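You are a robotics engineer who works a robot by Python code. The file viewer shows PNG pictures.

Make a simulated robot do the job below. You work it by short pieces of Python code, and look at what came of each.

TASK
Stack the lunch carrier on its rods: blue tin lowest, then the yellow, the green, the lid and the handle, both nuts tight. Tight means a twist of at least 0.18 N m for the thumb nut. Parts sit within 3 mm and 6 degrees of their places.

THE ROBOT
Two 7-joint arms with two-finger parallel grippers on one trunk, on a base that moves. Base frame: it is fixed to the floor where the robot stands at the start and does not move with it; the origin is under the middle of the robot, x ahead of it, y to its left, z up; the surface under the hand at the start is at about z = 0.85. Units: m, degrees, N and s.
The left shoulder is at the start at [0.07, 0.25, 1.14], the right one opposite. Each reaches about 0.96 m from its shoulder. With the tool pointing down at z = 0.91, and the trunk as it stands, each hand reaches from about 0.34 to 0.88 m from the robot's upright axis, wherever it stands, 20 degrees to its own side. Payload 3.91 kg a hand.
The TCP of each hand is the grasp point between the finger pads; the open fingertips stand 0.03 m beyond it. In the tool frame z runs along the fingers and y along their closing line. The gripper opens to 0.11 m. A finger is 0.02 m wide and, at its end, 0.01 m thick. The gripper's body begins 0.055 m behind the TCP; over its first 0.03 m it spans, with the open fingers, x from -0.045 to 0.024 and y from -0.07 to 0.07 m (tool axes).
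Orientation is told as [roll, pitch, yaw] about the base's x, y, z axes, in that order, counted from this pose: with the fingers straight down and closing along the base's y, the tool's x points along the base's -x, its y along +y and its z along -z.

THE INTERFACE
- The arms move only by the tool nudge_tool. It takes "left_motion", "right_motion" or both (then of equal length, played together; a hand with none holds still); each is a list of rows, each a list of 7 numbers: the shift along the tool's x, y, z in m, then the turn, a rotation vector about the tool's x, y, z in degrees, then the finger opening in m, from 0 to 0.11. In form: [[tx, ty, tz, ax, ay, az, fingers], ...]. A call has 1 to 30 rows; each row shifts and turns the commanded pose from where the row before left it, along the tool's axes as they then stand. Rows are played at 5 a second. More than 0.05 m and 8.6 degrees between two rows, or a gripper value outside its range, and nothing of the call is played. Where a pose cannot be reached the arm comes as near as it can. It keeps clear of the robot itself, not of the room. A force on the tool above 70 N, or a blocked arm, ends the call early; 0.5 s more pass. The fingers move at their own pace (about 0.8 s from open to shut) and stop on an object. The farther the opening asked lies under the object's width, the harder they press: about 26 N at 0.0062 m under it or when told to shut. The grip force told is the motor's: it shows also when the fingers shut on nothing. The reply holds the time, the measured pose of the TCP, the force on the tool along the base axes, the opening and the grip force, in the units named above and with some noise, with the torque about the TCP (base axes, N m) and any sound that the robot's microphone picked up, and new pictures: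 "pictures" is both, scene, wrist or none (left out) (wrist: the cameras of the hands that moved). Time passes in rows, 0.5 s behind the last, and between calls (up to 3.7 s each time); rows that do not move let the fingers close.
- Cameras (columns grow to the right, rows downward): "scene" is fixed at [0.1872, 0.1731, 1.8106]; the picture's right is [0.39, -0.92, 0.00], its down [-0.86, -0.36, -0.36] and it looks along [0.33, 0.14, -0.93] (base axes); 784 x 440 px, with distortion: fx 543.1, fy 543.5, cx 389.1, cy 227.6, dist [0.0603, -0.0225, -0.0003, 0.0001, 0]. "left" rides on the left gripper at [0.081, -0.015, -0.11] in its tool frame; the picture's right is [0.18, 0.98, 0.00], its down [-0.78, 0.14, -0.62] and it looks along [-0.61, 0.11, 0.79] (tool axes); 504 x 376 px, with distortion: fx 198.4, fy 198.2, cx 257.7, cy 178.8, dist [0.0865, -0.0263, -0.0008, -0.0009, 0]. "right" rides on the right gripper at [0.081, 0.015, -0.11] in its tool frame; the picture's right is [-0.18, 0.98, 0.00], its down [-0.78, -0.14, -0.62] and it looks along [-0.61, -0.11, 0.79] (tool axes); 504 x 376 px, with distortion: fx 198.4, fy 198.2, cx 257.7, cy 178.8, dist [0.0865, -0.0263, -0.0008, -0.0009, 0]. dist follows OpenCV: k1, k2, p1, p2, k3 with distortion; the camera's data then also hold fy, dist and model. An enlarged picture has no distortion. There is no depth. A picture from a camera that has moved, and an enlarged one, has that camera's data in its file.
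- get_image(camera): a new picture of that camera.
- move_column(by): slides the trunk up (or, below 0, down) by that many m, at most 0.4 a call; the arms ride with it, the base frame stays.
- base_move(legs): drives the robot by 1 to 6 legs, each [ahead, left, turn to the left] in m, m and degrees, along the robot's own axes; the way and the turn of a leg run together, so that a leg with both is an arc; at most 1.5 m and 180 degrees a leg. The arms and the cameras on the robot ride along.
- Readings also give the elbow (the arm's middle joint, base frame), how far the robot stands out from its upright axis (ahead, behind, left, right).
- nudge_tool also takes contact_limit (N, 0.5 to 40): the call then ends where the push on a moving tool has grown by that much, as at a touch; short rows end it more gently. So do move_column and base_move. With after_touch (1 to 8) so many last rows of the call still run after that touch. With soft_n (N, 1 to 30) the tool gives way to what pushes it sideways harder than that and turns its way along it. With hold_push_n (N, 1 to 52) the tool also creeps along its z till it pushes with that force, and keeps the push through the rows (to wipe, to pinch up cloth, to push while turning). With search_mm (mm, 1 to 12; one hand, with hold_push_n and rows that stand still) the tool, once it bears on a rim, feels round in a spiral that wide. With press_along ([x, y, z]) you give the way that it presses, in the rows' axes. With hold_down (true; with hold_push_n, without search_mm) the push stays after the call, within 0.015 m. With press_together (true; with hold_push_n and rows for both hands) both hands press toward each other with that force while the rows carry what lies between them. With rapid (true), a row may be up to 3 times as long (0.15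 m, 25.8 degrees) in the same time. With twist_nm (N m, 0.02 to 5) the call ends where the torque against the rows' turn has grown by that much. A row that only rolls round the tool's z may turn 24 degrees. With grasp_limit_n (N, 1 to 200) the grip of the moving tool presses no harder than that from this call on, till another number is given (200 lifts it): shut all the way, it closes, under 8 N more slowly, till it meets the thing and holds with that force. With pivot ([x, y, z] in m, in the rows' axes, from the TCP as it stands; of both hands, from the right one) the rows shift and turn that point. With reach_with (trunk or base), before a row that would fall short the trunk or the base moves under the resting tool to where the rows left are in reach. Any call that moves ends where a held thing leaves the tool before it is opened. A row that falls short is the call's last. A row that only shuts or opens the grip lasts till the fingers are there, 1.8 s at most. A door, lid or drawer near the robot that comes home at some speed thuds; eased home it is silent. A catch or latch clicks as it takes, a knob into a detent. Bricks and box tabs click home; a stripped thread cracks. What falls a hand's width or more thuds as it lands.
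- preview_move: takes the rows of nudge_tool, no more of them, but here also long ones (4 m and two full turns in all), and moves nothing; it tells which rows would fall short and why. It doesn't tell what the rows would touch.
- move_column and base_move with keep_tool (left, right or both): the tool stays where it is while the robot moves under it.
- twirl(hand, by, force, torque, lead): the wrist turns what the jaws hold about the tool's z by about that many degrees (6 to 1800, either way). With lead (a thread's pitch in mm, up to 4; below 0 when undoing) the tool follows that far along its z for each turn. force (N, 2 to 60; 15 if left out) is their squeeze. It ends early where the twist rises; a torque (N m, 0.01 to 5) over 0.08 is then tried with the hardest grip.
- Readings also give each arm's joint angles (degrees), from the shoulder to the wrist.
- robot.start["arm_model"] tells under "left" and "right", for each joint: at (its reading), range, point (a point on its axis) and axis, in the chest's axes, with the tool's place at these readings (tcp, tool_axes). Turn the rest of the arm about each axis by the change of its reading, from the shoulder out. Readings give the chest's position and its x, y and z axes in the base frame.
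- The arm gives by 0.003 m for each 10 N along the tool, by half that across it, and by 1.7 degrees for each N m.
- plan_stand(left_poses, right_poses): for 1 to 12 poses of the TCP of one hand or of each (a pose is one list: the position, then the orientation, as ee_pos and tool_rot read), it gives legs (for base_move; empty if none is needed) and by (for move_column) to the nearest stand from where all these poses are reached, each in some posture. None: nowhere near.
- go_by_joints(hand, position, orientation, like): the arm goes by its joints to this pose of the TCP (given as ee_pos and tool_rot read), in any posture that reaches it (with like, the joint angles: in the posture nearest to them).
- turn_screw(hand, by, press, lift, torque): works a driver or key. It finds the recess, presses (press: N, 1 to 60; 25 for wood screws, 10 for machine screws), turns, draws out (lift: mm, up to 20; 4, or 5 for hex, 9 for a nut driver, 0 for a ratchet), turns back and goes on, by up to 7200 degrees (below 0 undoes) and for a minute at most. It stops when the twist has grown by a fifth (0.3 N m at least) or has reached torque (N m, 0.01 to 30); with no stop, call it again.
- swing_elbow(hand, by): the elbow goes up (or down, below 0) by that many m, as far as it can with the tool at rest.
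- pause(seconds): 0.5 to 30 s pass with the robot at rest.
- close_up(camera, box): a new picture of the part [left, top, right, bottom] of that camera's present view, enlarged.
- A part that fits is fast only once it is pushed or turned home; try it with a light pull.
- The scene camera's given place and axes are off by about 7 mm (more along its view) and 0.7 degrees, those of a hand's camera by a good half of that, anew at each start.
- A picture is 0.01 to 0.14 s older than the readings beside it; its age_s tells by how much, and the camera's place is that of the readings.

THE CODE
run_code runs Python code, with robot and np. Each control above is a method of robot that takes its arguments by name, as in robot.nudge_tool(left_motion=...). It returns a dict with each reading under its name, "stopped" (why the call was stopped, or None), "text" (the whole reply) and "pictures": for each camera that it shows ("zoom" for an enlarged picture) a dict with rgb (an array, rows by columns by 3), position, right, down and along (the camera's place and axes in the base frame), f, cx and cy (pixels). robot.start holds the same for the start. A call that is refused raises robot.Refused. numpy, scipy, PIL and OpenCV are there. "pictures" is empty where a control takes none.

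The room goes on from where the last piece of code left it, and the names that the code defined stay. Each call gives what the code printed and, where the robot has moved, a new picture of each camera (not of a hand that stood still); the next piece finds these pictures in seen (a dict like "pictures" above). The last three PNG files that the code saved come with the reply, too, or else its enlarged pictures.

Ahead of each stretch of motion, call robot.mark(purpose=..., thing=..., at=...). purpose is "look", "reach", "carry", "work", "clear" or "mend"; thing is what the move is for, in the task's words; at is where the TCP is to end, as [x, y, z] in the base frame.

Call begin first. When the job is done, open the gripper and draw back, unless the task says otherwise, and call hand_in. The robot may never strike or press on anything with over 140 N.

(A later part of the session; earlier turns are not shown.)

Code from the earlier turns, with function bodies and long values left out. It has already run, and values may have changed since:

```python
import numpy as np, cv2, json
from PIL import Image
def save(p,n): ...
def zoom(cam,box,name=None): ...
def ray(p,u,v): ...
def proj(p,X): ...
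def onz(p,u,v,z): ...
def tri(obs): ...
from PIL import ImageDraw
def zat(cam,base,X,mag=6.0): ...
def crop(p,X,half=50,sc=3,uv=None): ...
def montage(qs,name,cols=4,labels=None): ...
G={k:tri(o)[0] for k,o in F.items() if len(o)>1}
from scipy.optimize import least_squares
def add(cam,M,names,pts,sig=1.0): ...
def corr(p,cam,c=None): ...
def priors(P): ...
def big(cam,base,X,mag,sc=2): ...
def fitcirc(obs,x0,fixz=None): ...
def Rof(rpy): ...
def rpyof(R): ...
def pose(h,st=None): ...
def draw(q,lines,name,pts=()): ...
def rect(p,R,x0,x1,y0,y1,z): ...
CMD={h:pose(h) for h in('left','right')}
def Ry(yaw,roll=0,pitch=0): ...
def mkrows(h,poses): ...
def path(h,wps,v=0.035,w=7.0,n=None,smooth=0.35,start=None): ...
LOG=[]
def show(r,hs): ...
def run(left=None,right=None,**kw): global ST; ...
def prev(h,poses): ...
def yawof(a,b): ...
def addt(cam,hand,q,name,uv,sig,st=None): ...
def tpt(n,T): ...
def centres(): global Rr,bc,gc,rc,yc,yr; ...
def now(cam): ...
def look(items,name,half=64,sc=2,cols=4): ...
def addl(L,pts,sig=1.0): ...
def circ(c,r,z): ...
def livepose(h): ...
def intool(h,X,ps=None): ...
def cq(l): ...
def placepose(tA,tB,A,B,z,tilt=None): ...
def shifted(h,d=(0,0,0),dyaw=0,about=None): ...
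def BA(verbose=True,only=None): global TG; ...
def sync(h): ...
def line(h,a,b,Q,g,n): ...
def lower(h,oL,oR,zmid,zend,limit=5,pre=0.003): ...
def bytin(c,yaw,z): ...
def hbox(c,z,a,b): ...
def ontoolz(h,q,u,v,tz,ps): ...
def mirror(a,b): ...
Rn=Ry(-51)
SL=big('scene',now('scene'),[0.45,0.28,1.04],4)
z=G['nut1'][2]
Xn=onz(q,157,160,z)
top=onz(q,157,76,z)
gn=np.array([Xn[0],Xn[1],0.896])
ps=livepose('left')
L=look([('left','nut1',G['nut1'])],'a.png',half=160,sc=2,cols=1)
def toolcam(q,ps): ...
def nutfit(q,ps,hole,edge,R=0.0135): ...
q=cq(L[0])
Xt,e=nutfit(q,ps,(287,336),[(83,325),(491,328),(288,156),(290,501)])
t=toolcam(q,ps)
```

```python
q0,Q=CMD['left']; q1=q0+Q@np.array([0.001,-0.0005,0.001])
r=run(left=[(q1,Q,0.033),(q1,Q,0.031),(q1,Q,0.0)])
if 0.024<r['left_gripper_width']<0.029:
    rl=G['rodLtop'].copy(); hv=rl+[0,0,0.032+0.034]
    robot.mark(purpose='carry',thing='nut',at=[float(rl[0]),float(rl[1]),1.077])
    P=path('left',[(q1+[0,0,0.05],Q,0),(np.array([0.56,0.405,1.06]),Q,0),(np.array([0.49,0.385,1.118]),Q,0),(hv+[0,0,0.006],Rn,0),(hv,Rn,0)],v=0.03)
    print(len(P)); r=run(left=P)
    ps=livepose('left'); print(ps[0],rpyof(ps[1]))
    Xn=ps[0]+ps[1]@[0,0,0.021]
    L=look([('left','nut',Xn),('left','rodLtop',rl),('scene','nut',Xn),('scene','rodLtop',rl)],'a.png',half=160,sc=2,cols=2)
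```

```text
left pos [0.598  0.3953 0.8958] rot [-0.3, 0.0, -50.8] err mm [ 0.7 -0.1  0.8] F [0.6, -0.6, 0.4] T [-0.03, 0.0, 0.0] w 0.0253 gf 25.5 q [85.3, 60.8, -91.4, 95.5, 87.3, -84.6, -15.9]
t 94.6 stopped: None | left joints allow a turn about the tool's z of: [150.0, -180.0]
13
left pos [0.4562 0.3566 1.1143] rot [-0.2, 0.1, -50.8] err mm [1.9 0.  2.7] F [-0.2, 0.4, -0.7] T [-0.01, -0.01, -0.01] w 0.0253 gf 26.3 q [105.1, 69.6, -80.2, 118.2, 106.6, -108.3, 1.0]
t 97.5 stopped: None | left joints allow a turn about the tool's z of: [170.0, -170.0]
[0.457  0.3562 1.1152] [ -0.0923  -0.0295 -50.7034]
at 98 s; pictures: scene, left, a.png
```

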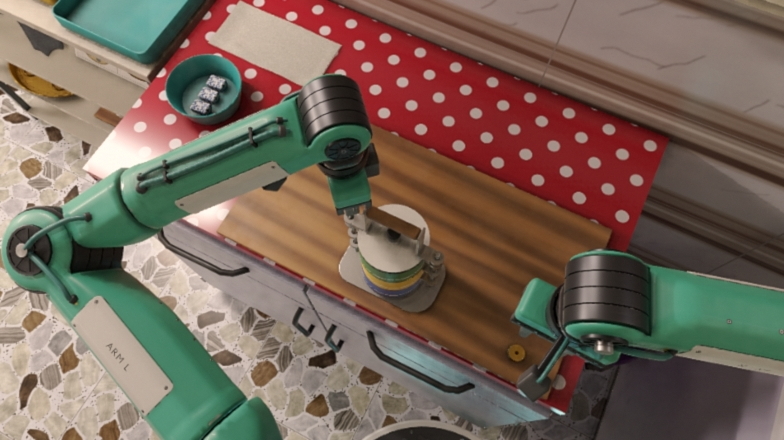

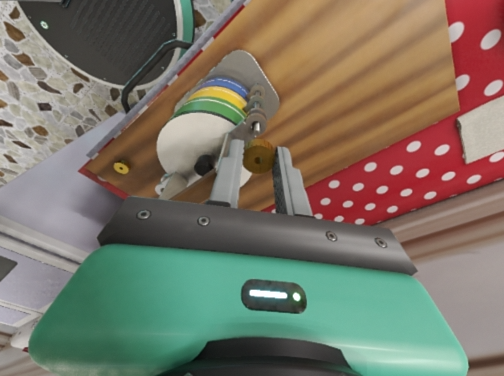

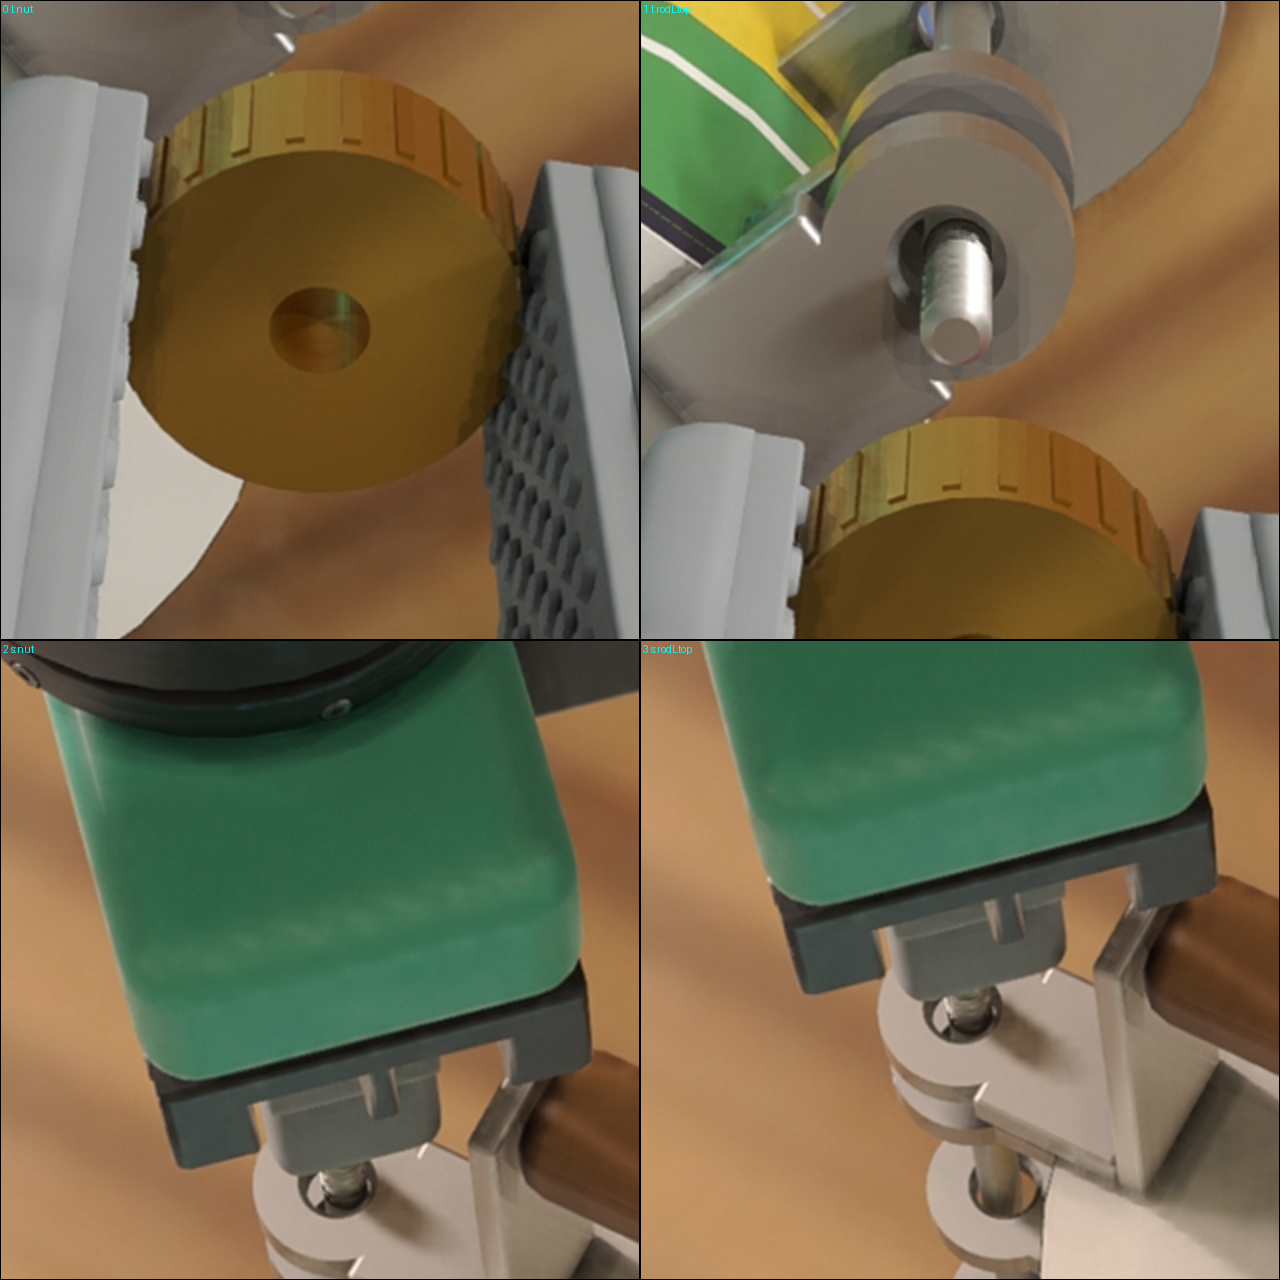

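```python
Xt,e=nutfit(cq(L[0]),ps,(320,330),[(320,151),(322,492),(160,421),(480,238)]); print('nut',Xt,e)
for tz in(0.021,0.0215): print(ontoolz('left',cq(L[0]),320,330,tz,ps))
for tz in(0.068,0.069,0.070): print('rod',ontoolz('left',cq(L[1]),956,340,tz,ps))
print(intool('left',rl,ps),intool('left',rl,pose('left')))
print('world',onz(cq(L[1]),956,340,rl[2])-rl)
```

```text
nut [-0.003   0.0005  0.0245] [ 0.24  0.31  0.05 -0.65]
[-0.0007  0.0001  0.021 ]
[-0.001   0.0002  0.0215]
rod [ 0.0011 -0.0019  0.068 ]
rod [ 0.0006 -0.0018  0.069 ]
rod [ 0.0002 -0.0017  0.07  ]
[ 0.0021 -0.0018  0.0696] [ 0.0011 -0.0013  0.0687]
world [ 0.0011 -0.0013  0.    ]
at 98 s; pictures: none, as the robot has not moved
```

```python
from scipy.ndimage import map_coordinates, gaussian_filter
def edgefit(h,tguess,R,angs,ps,fixR=True,name=None,span=14):
    X=ps[0]+ps[1]@tguess
    q=big(h,now(h),X,6,sc=2); t=toolcam(q,ps); im=gaussian_filter(q['rgb'].astype(float),(1.5,1.5,0))
    c=np.array(tguess,float); pts=[]
    for a in np.radians(angs):
        u=np.array([np.cos(a),np.sin(a),0]); p0=proj(t,c+R*u); n=proj(t,c+(R+0.0005)*u)-p0; n/=np.linalg.norm(n)
        s=np.arange(-span,span,0.25); xy=p0+s[:,None]*n
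        pr=np.stack([map_coordinates(im[...,k],[xy[:,1],xy[:,0]],order=1) for k in range(3)],1)
        g=np.linalg.norm(np.gradient(pr,axis=0),axis=1); pts.append(xy[np.argmax(g)])
    def res(x): return [(np.linalg.norm(onz(t,*p,x[2])[:2]-x[:2])-R)*1000 for p in pts]
    s=least_squares(res,c,loss='soft_l1',f_scale=0.05,x_scale=0.001)
    if name:
        im2=Image.fromarray(q['rgb']); d=ImageDraw.Draw(im2)
        for p in pts: d.ellipse([p[0]-1.5,p[1]-1.5,p[0]+1.5,p[1]+1.5],fill='cyan')
        im2.save(name)
    return s.x,np.round(s.fun,2)
angs=list(range(-55,56,8))+list(range(125,236,8))
print(edgefit('left',[-0.0008,0.0001,0.0212],0.0135,angs,ps,name='a.png'))
```

```text
(array([-0.0007,  0.0001,  0.0211]), array([ 0.85,  0.81, -0.01,  0.91, -0.05, -0.03, -0.07, -0.09, -0.09, -0.1 ,  0.34, -0.05,  0.64,  0.87,  0.04,  0.02, -0.06, -0.04, -0.03,  0.06,  0.04,
       -0.  , -0.02, -0.02, -0.02,  0.03, -0.01, -0.02]))
at 98 s; pictures: a.png
```

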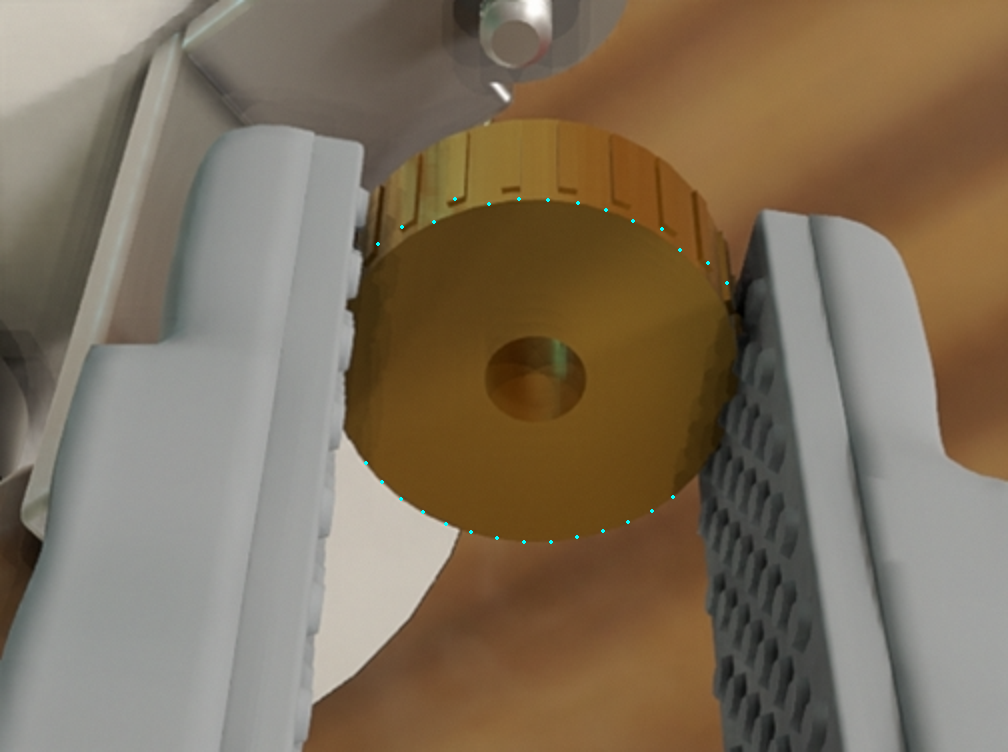

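```python
# reference: the handle foot's outer edge as seen now
tf=ontoolz('left',cq(L[1]),947,258,0.069+0.0141,ps); print('foot hole',tf)
FOOT0=edgefit('left',tf,0.011,list(range(-60,100,8)),ps,name='b.png',span=10); print(FOOT0)
q0,Q=CMD['left']; a=q0+Q@np.array([0.0015,-0.0019,0.012]); b=a+[0,0,-0.021]; c=b+[0,0,-0.012]
z_hover=(ps[0][2]+pose('left')[0][2])/2
P=[(a,Q,0)]+line('left',a,b,Q,0,3)+line('left',b,c,Q,0,10)
r=run(left=P,contact_limit=4)
ps=livepose('left'); print(ps[0],rpyof(ps[1]),'sunk',z_hover-(ps[0][2]+pose('left')[0][2])/2)
save(big('left',now('left'),ps[0]+ps[1]@[0,0,0.04],5),'a.png')
```

```text
foot hole [ 0.0015 -0.0028  0.0831]
(array([ 0.0023, -0.003 ,  0.0798]), array([ 0.89, -0.  , -0.01, -0.07,  0.01, -0.04,  0.02, -0.01, -0.01, -0.02, -0.1 , -0.07,  1.06,  0.97,  0.67,  0.3 ,  0.09, -0.06, -0.16, -0.17]))
left pos [0.4548 0.3577 1.0724] rot [-0.3, 0.0, -50.8] err mm [3.  1.1 5.8] F [0.2, -2.6, 0.3] T [-0.07, 0.01, 0.03] w 0.0253 gf 25.8 q [100.7, 71.8, -81.6, 121.1, 102.9, -103.9, 0.5]
t 101.1 stopped: stopped in row 13 (left hand): the force on the tool changed by as much as was asked; the commanded pose now lies on the row's line, as far along as the tool got | left joints allow a turn about the tool's z of: [170.0, -170.0] / stopped in row 13 (left hand): the force on the tool changed by as much as was asked; the commanded pose now lies on the row's line, as far along as the tool got
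[0.453  0.3556 1.0726] [ -0.1698  -0.0276 -50.6895] sunk 0.04220998703592116
at 101 s; pictures: scene, left, b.png, a.png
```

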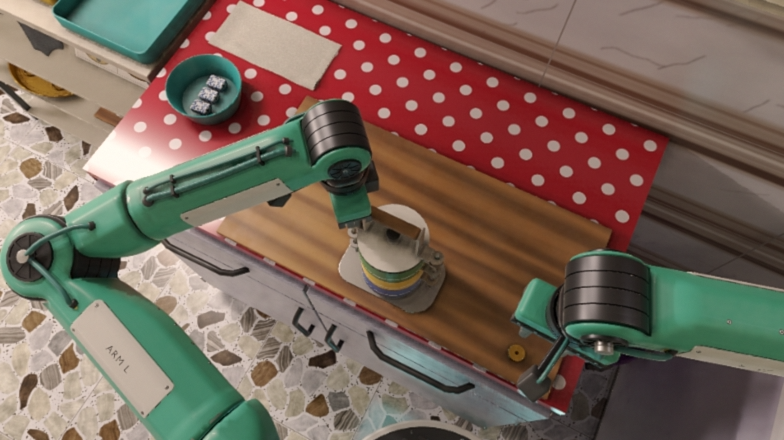

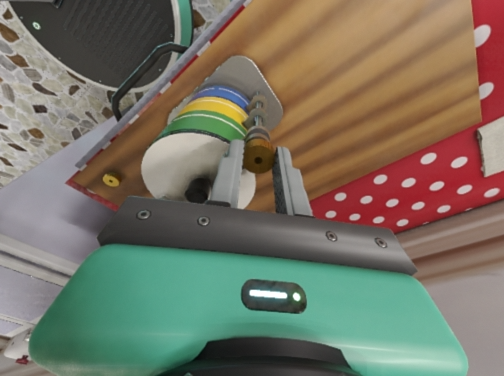

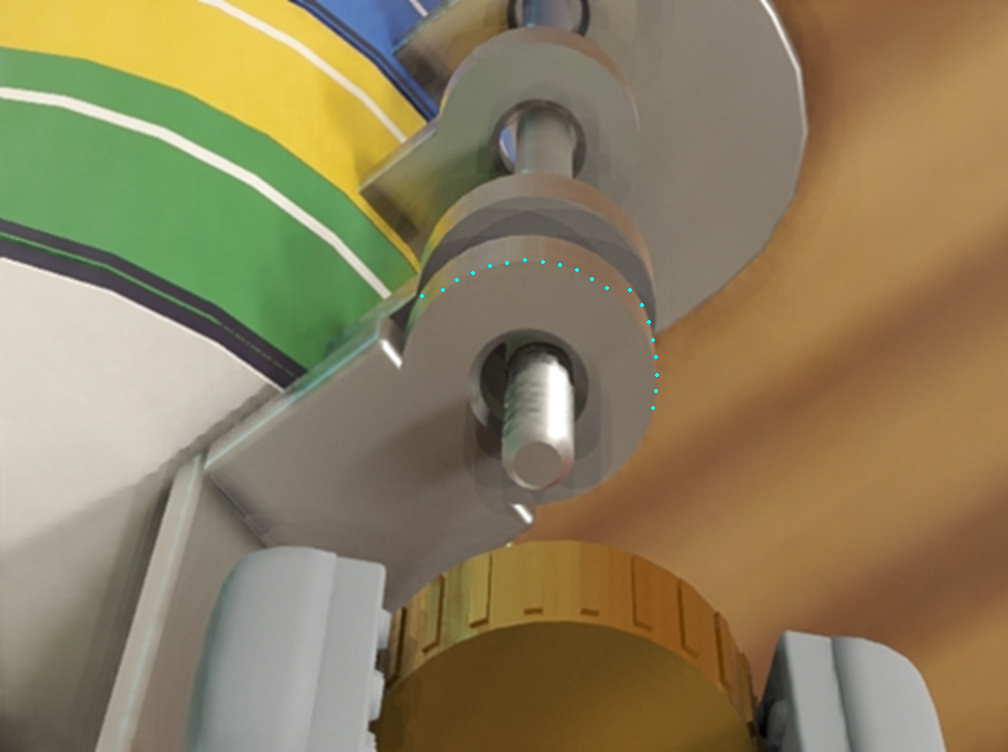

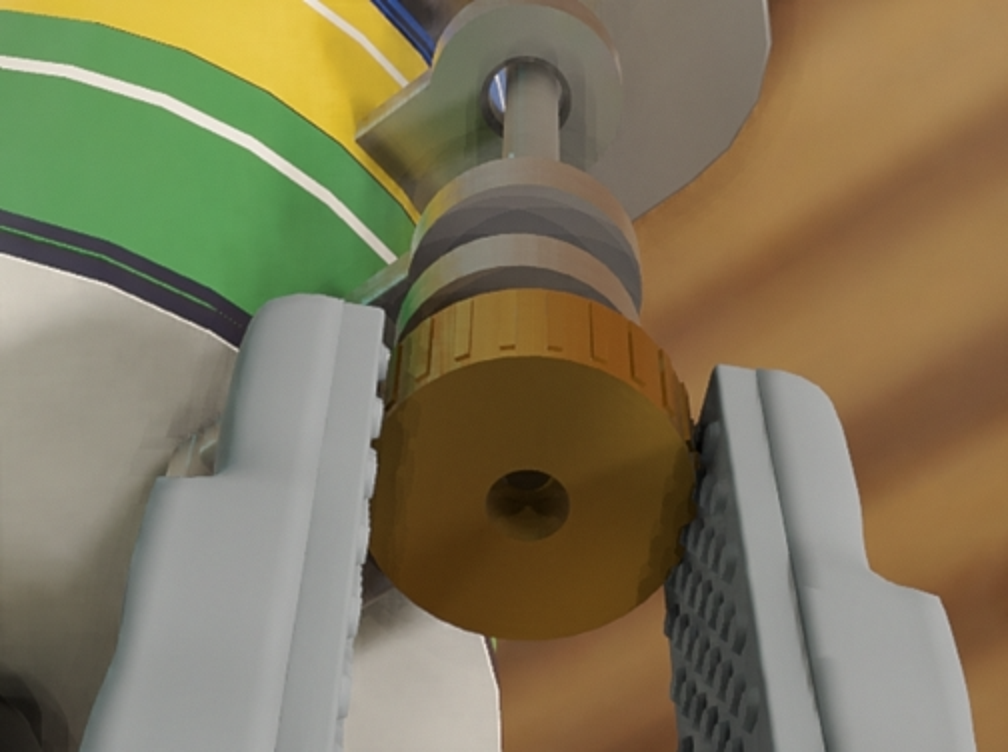

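```python
robot.mark(purpose='work',thing='nut',at=[float(rl[0]),float(rl[1]),1.064])
r=robot.twirl(hand='left',by=85,force=15,lead=1.0); ST=r
print(r['text'])
ps=livepose('left'); print(ps[0],rpyof(ps[1]))
save(big('left',now('left'),ps[0]+ps[1]@[0,0,0.04],5),'a.png')
```

```text
clock: 106.8
left_ee_pos: [0.4547, 0.3581, 1.0712]
left_tool_rot: [-0.2, -0.3, -136.1]
left_wrist_force: [0.6, 0.1, 0.2]
left_mean force: [-0.16, -0.14, 0.24]
left_wrist_torque: [0.0, 0.02, -0.03]
left_gripper_width: 0.0407
left_finger_force: 0.2
left_joint angles: [82.3, 69.3, -59.6, 120.8, 100.1, -111.2, -83.4]
left_elbow: [0.2297, 0.6179, 1.1268]
right_ee_pos: [0.3723, 0.0391, 1.1307]
right_tool_rot: [-0.1, -0.1, -5.0]
right_wrist_force: [0.2, 0.6, 0.0]
right_mean force: [0.08, -0.04, 0.19]
right_wrist_torque: [0.01, 0.01, -0.01]
right_gripper_width: 0.0391
right_finger_force: 0.0
right_joint angles: [109.9, 13.4, -78.7, 114.1, -66.0, 95.9, -71.1]
right_elbow: [0.4418, -0.3245, 1.2772]
trunk travel left (down, up): [-0.575, 0.365]
robot x, y, heading: [0.0026, 0.0004, 0.1]
stands out: [0.526, 0.29, 0.701, 0.39]
chest position: [0.0048, 0.0019, 1.1372]
chest axes: [[1.0, 0.0, -0.0035], [0.0, 1.0, -0.0016], [0.0035, 0.0016, 1.0]]
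fingers rolled: 85.0
strokes: 2
[0.4529 0.3585 1.0721] [  -0.0334   -0.3313 -135.9767]
at 107 s; pictures: scene, left, a.png
```

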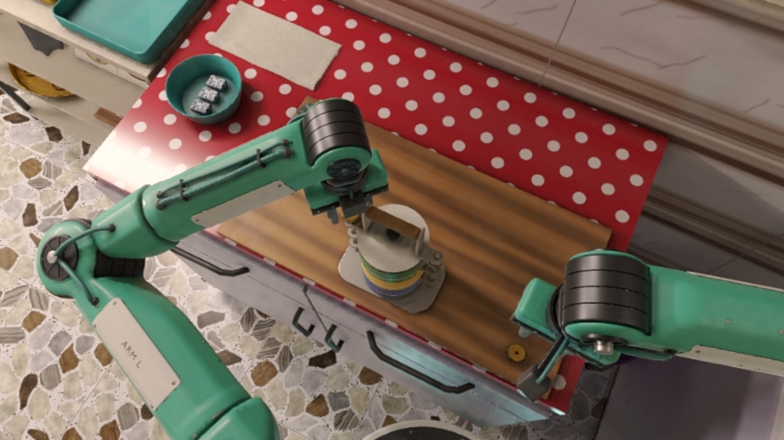

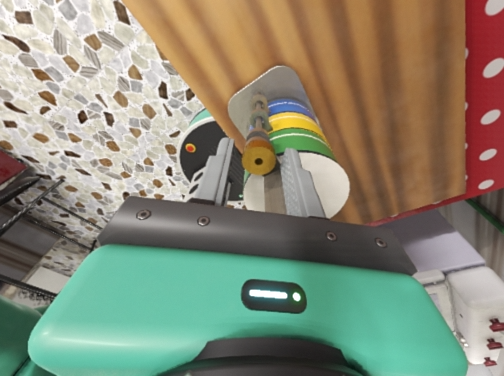

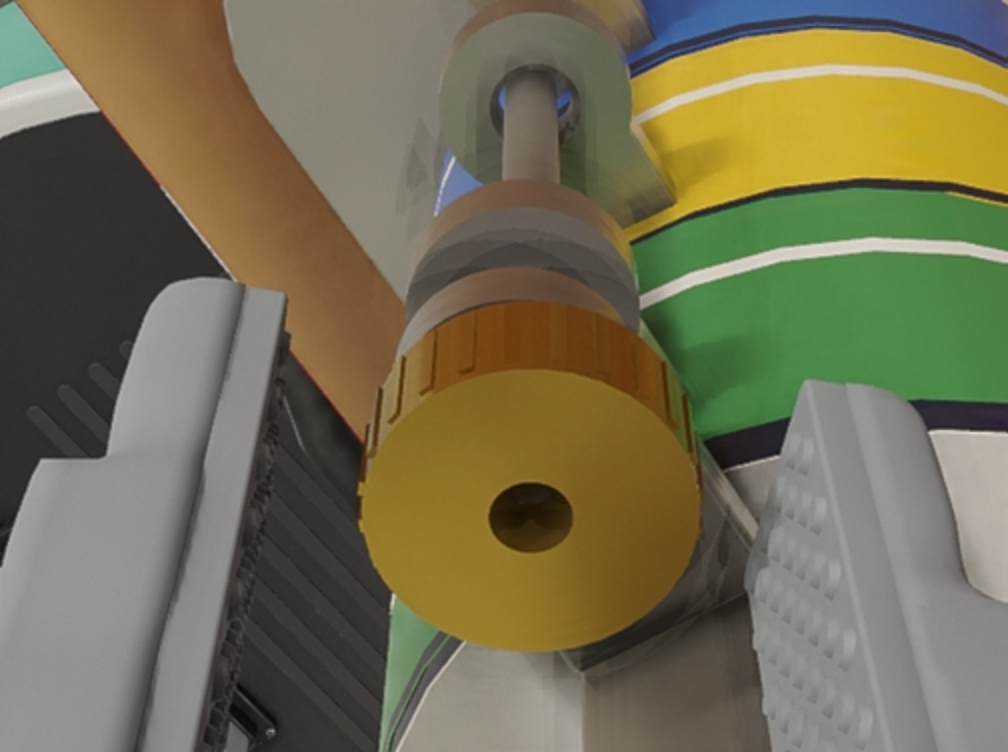

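```python
ALLA=list(range(100,261,8))+list(range(-32,33,8))
x,e=edgefit('left',[0.0,0.0,0.021],0.0135,ALLA,ps,name='a.png',span=22); print(x,e)
x,e=edgefit('left',x,0.0135,ALLA,ps,name='a.png',span=7); print(x,e)
L=look([('scene','nut',[rl[0],rl[1],1.048])],'b.png',half=100,sc=3,cols=1)
```

```text
[-0.001   0.0004  0.0201] [-0.02  0.02 -0.05 -0.02 -0.    0.02  0.05  0.06  0.08  0.03 -0.   -0.06  0.   -0.04 -0.06  0.21 -0.    0.02 -0.04 -0.07 -0.11  0.27  1.6   0.36  0.05  0.72
 -0.06 -0.15 -0.23 -0.22]
[-0.0018  0.0006  0.0211] [ 0.08 -0.03  0.03  0.05  0.04  0.01  0.02 -0.03 -0.01 -0.03 -0.07 -0.07  0.   -0.03  0.   -0.04 -0.01  0.03  0.06  0.05  0.03  0.5  -0.02 -0.04 -0.   -0.04
 -0.04 -0.02  0.02 -0.  ]
at 107 s; pictures: a.png, b.png
```

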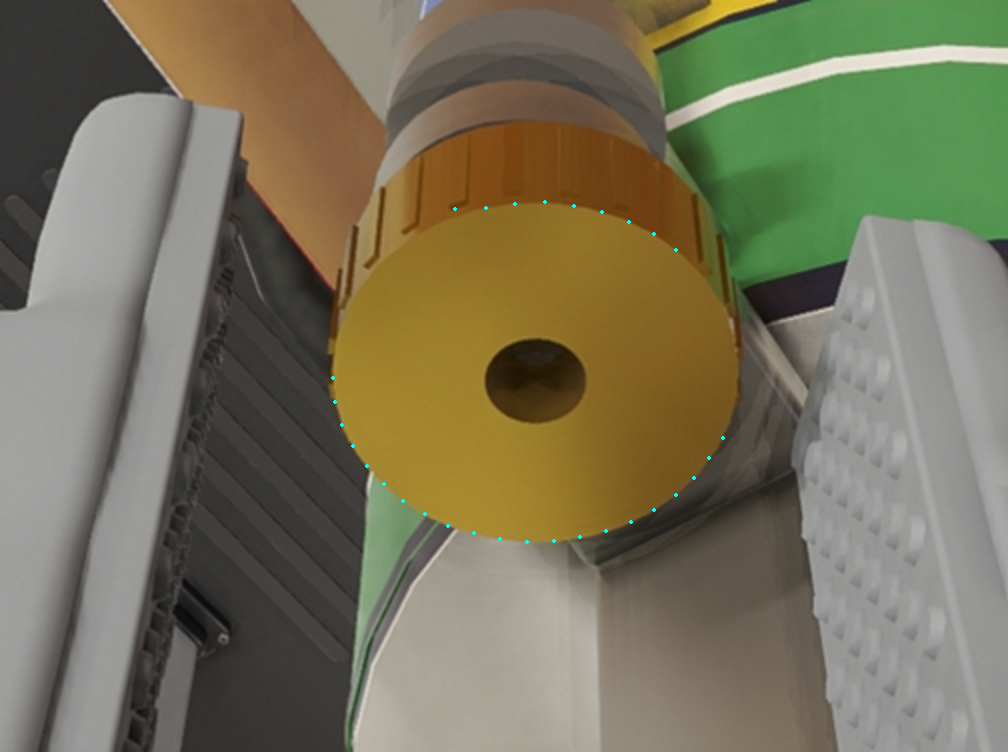

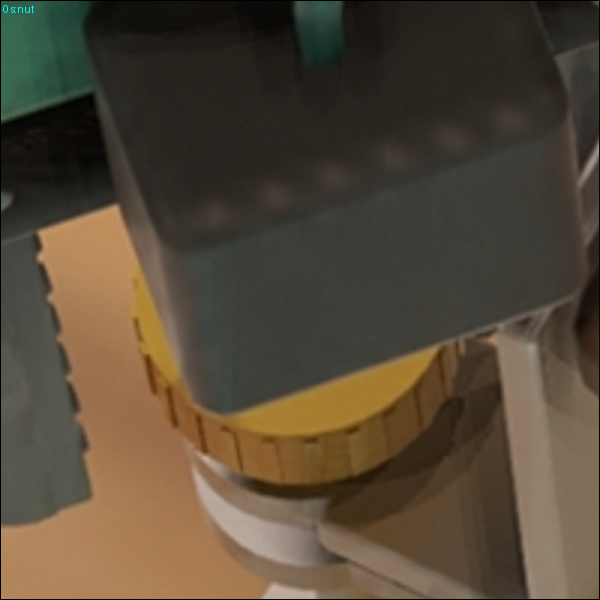

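```python
OPEN=0.034
def stroke(dz=0.00025,g=0.0238,ang=22.5,shift=(0,0),first=None):
    back=ang if first is None else first/4
    return ([[0,0,0,0,0,-back,OPEN]]*4+[[shift[0],shift[1],dz/2,0,0,0,OPEN]]+[[0,0,0,0,0,0,g]]+
            [[0,0,0,0,0,ang,g]]*4+[[0,0,dz/2,0,0,0,g]]+[[0,0,0,0,0,0,OPEN]])
def raw(h,rows,**kw):
    global ST
    r=robot.nudge_tool(**{h+'_motion':[[float(x) for x in w] for w in rows]},**kw); ST=r; LOG.append(r)
    print(h,r[h+'_ee_pos'],r[h+'_tool_rot'],'F',r[h+'_wrist_force'],'T',r[h+'_wrist_torque'],'w',r[h+'_gripper_width'],'gf',r[h+'_finger_force'],'t',r['clock'],r['stopped'],[l for l in r['text'].split('\n') if not l.startswith(('left','right','clock','trunk t','robot x','stands','chest','stopped'))])
    return r
def nutnow(h,guess=(0,0,0.021),name=None):
    ps=livepose(h)
    x,e=edgefit(h,list(guess),0.0135,ALLA,ps,span=24); x,e=edgefit(h,x,0.0135,ALLA,ps,span=8); x,e=edgefit(h,x,0.0135,ALLA,ps,span=6,name=name)
    return x,float(np.median(np.abs(e))),ps[0]+ps[1]@x
r=raw('left',[[-0.0013,0.0008,0,0,0,0,OPEN]]+stroke(first=85.5)+stroke(),twist_nm=0.12)
print(nutnow('left'))
if not r['stopped']:
    r=raw('left',stroke()+stroke(),twist_nm=0.12)
    print(nutnow('left',name='a.png'))
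```

```text
left [0.4549, 0.3565, 1.0706] [0.2, -0.4, -140.6] F [-0.2, 0.9, -0.2] T [0.03, -0.01, -0.02] w 0.0343 gf 0.0 t 113.3 None []
(array([-0.0006, -0.0011,  0.0211]), 0.025, array([0.4532, 0.3591, 1.0499]))
left [0.4545, 0.3571, 1.0704] [-0.1, -0.4, -140.5] F [-0.4, -0.4, -0.3] T [0.03, -0.01, 0.0] w 0.0339 gf 0.1 t 120.1 None []
(array([-0.0003, -0.0008,  0.0213]), 0.02, array([0.4503, 0.3575, 1.0495]))
at 120 s; pictures: scene, left, a.png
```

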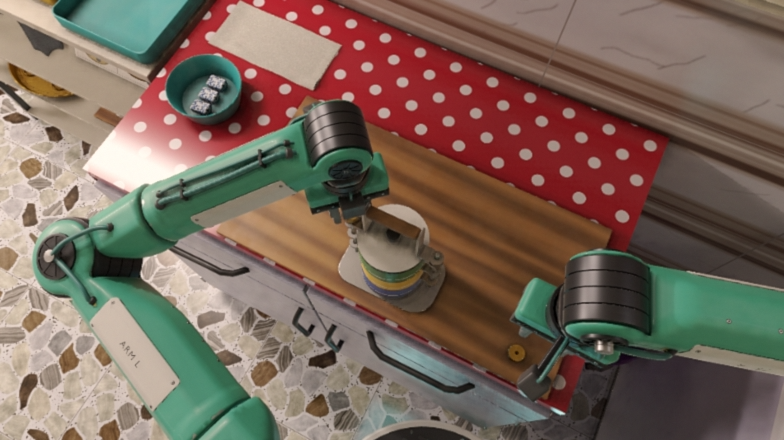

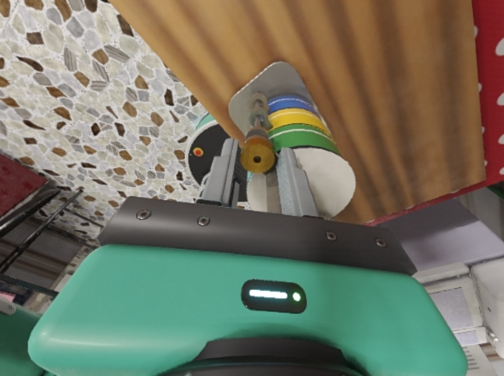

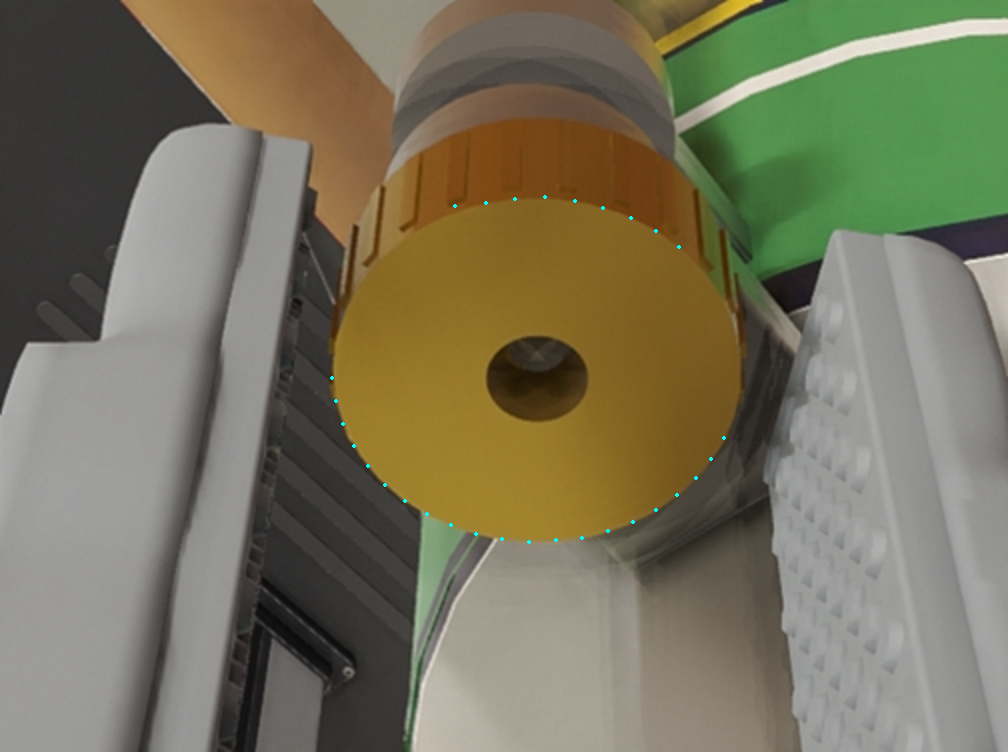

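```python
def rundown(h,ncalls,x,zstop,dz0=0.00028):
    for i in range(ncalls):
        dz=float(np.clip(dz0+(x[2]-0.0213)*0.25,0,0.0006))
        sh=[float(np.clip(v*0.5,-0.0006,0.0006)) if abs(v)>0.0007 else 0.0 for v in x[:2]]
        r=raw(h,stroke(dz=dz,shift=sh)+stroke(dz=dz),twist_nm=0.12)
        x,e,X=nutnow(h,x); zb=(r[h+'_ee_pos'][2]-x[2]+X[2])/2-0.011
        print('   nut',x,e,'bottom',round(zb,4))
        if r['stopped'] or e>0.1 or abs(x[2]-0.0213)>0.002 or np.abs(x[:2]).max()>0.0025 or zb<zstop: break
    return x
FR0=big('right',now('right'),[0.446,0.215,1.033],6); save(FR0,'b.png')
x=rundown('left',8,np.array([-0.0003,-0.0008,0.0213]),1.0335)
print(nutnow('left',x,name='a.png'))
```

```text
left [0.4544, 0.3569, 1.0708] [0.1, 0.0, -140.4] F [0.7, 1.3, 0.0] T [-0.04, 0.0, 0.01] w 0.0336 gf 0.1 t 126.4 None []
   nut [-0.    -0.001  0.022] 0.02 bottom 1.0377
left [0.4531, 0.3554, 1.0692] [-0.1, 0.1, -140.7] F [0.0, 0.5, -0.5] T [0.02, 0.02, 0.0] w 0.0336 gf 0.0 t 132.6 None []
   nut [ 0.0001 -0.0013  0.0212] 0.02 bottom 1.0376
left [0.4526, 0.3549, 1.0687] [-0.2, -0.3, -140.5] F [0.7, 0.0, -0.3] T [0.01, 0.03, 0.03] w 0.0336 gf 0.0 t 138.9 None []
   nut [ 0.0006 -0.0013  0.0214] 0.03 bottom 1.0365
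left [0.4533, 0.3555, 1.067] [-0.2, -0.3, -140.6] F [0.2, -0.9, 1.0] T [-0.03, -0.04, -0.01] w 0.0336 gf 0.0 t 145.2 None []
   nut [-0.0001 -0.0014  0.0206] 0.02 bottom 1.0365
left [0.4528, 0.3553, 1.0674] [0.0, -0.1, -140.3] F [0.0, -0.6, 0.3] T [-0.04, 0.02, 0.0] w 0.0336 gf 0.1 t 151.7 None []
   nut [ 0.0002 -0.0014  0.0213] 0.02 bottom 1.0359
left [0.4515, 0.3551, 1.0683] [0.3, -0.2, -140.6] F [0.4, -0.6, -0.2] T [0.01, 0.0, 0.02] w 0.0336 gf 0.1 t 158.1 None []
   nut [-0.0001 -0.001   0.0213] 0.02 bottom 1.0358
left [0.4516, 0.3538, 1.0667] [0.0, -0.3, -140.5] F [2.3, 0.1, 1.1] T [-0.05, 0.06, 0.03] w 0.0339 gf 0.4 t 164.5 None []
   nut [-0.0005 -0.0016  0.0215] 0.025 bottom 1.0346
left [0.4513, 0.3539, 1.0654] [0.2, -0.3, -140.6] F [2.4, 2.2, -0.9] T [-0.09, 0.14, 0.09] w 0.0341 gf 0.0 t 170.8 None []
   nut [-0.0011 -0.0007  0.0202] 0.04 bottom 1.0344
(array([-0.0011, -0.0007,  0.0203]), 0.03, array([0.4475, 0.3551, 1.0456]))
at 171 s; pictures: scene, left, b.png, a.png
```

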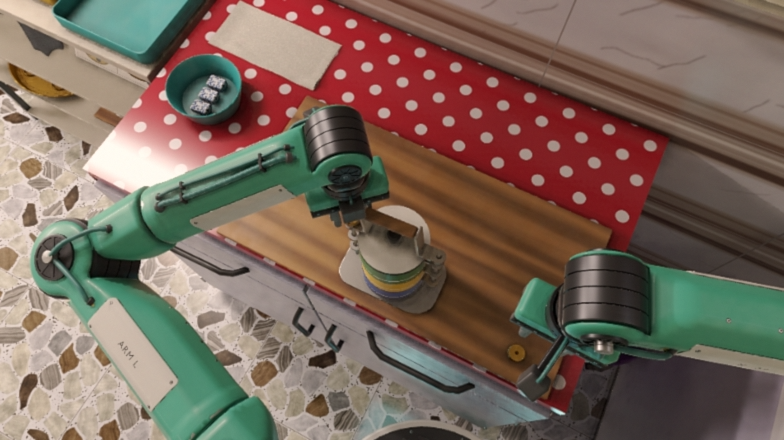

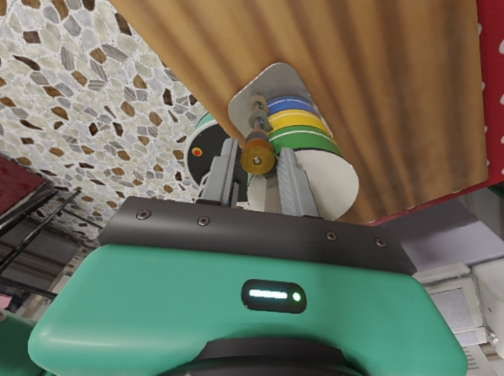

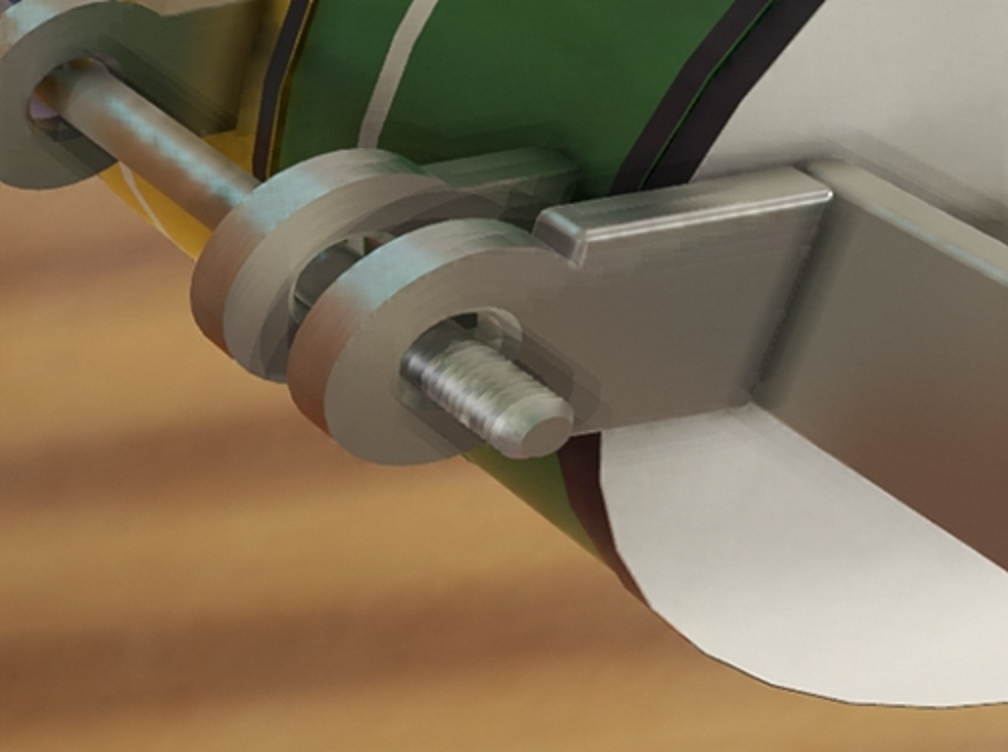

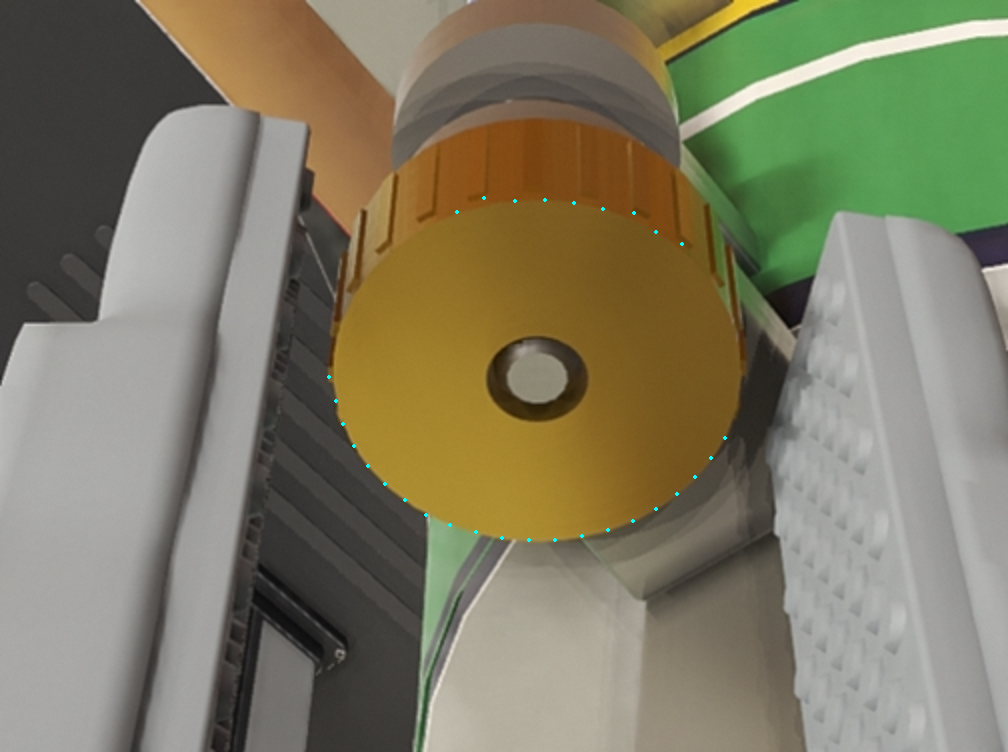

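```python
SL2=big('scene',now('scene'),[0.45,0.28,1.04],4); save(SL2,'c.png')
FR1=big('right',now('right'),[0.446,0.215,1.033],6); save(FR1,'b.png')
ps=livepose('left'); save(big('left',now('left'),ps[0]+ps[1]@[-0.01,0.01,0.0],2.5),'a.png')
print(ST['text'])
```

```text
clock: 170.8
left_ee_pos: [0.4513, 0.3539, 1.0654]
left_tool_rot: [0.2, -0.3, -140.6]
left_wrist_force: [2.4, 2.2, -0.9]
left_wrist_torque: [-0.09, 0.14, 0.09]
left_gripper_width: 0.0341
left_finger_force: 0.0
left_joint angles: [82.3, 70.0, -61.3, 122.3, 99.6, -109.3, -87.2]
left_elbow: [0.222, 0.6208, 1.1325]
right_ee_pos: [0.3723, 0.0391, 1.1306]
right_tool_rot: [-0.1, -0.1, -5.0]
right_wrist_force: [0.0, -0.3, 0.4]
right_wrist_torque: [0.0, -0.01, 0.0]
right_gripper_width: 0.0391
right_finger_force: 0.0
right_joint angles: [109.6, 13.5, -79.1, 114.6, -66.5, 95.5, -70.9]
right_elbow: [0.4415, -0.3219, 1.2796]
left joints allow a turn about the tool's z of: [80.0, -260.0]
trunk travel left (down, up): [-0.575, 0.365]
robot x, y, heading: [0.0026, 0.0004, 0.1]
stands out: [0.528, 0.29, 0.702, 0.39]
chest position: [0.0051, 0.0024, 1.1423]
chest axes: [[1.0, -0.0001, -0.0037], [0.0, 1.0, -0.0018], [0.0037, 0.0018, 1.0]]
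at 171 s; pictures: c.png, b.png, a.png
```

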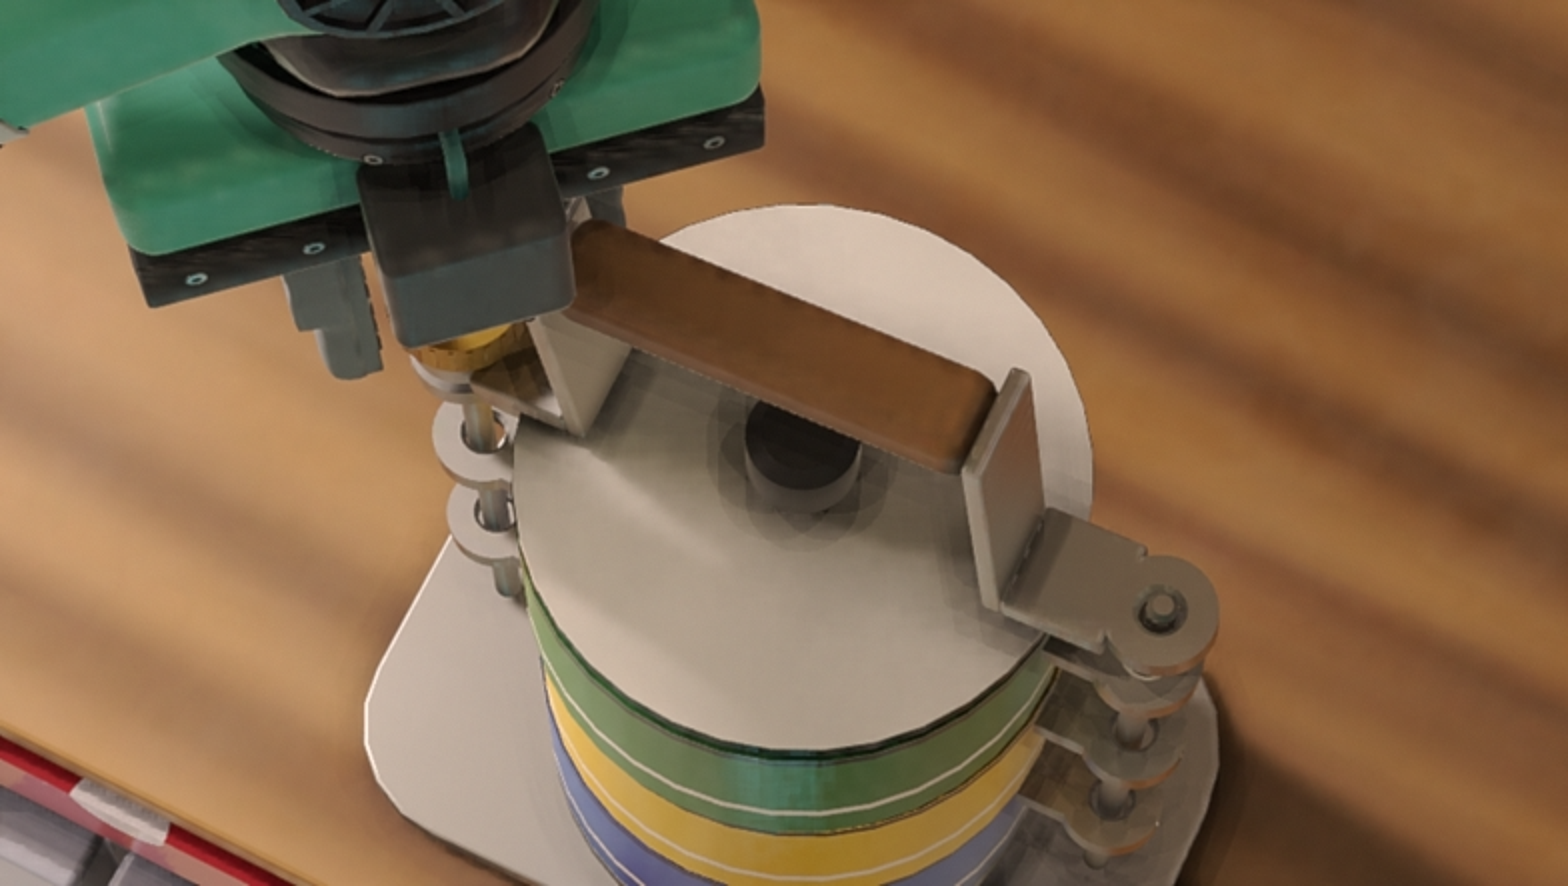

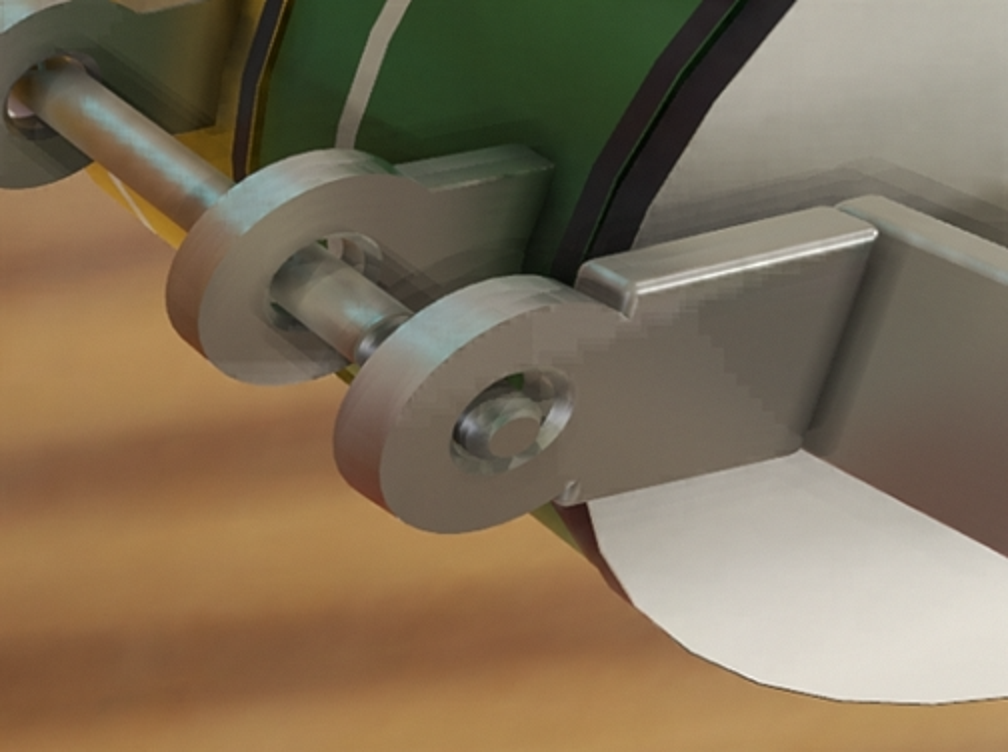

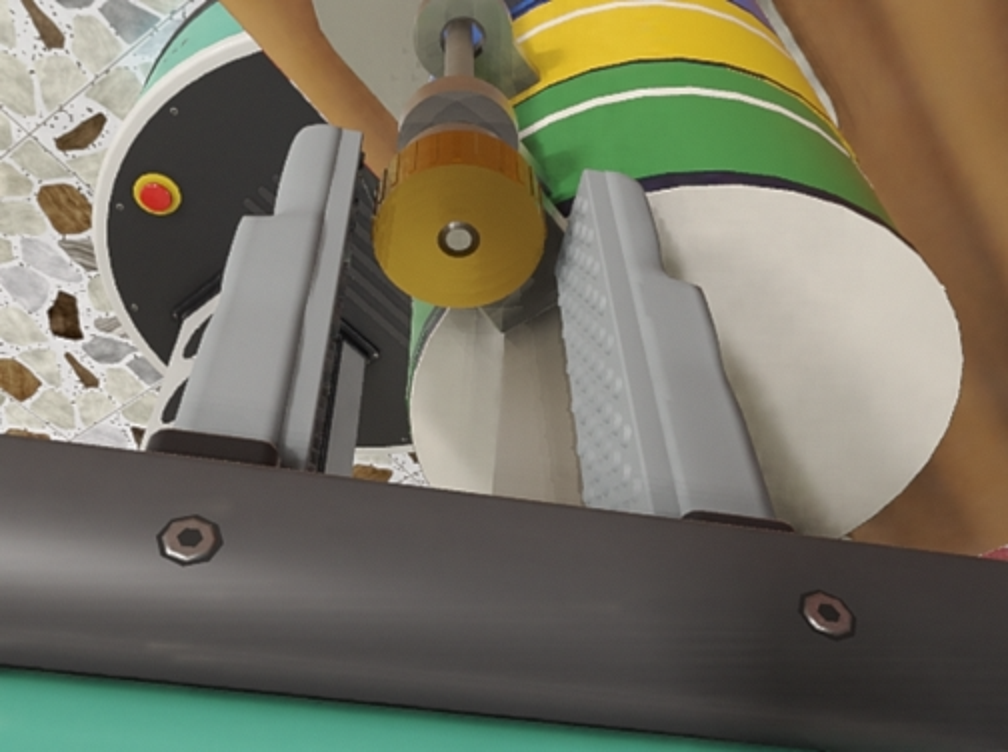

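```python
robot.mark(purpose='mend',thing='nut',at=[0.451,0.354,1.067])
g=0.0238
def turn(a,gv,n=None):
    n=n or int(np.ceil(abs(a)/23.9)); return [[0,0,0,0,0,a/n,gv]]*n
rows=[[-0.0004,-0.0007,-0.0007,0,0,0,OPEN]]+turn(-6,OPEN)+[[0,0,0,0,0,0,g]]+turn(-74,g)+[[0,0,-0.0002,0,0,0,g]]+[[0,0,0,0,0,0,OPEN]]
rows+=turn(72,OPEN)+[[0,0,0,0,0,0,OPEN]]+[[0,0,0,0,0,0,g]]+turn(-74,g)+[[0,0,-0.0002,0,0,0,g]]+[[0,0,0,0,0,0,OPEN]]
print(len(rows))
r=raw('left',rows)
print(nutnow('left',name='a.png'))
FR1=big('right',now('right'),[0.446,0.215,1.033],6); save(FR1,'b.png')
```

```text
21
left [0.4499, 0.3534, 1.0678] [-0.1, -0.3, -58.2] F [-0.7, 0.3, -0.1] T [-0.04, 0.0, -0.02] w 0.0338 gf 0.7 t 177.0 None []
(array([-0.0004,  0.0006,  0.0223]), 0.03, array([0.4489, 0.3526, 1.0463]))
at 177 s; pictures: scene, left, a.png, b.png
```

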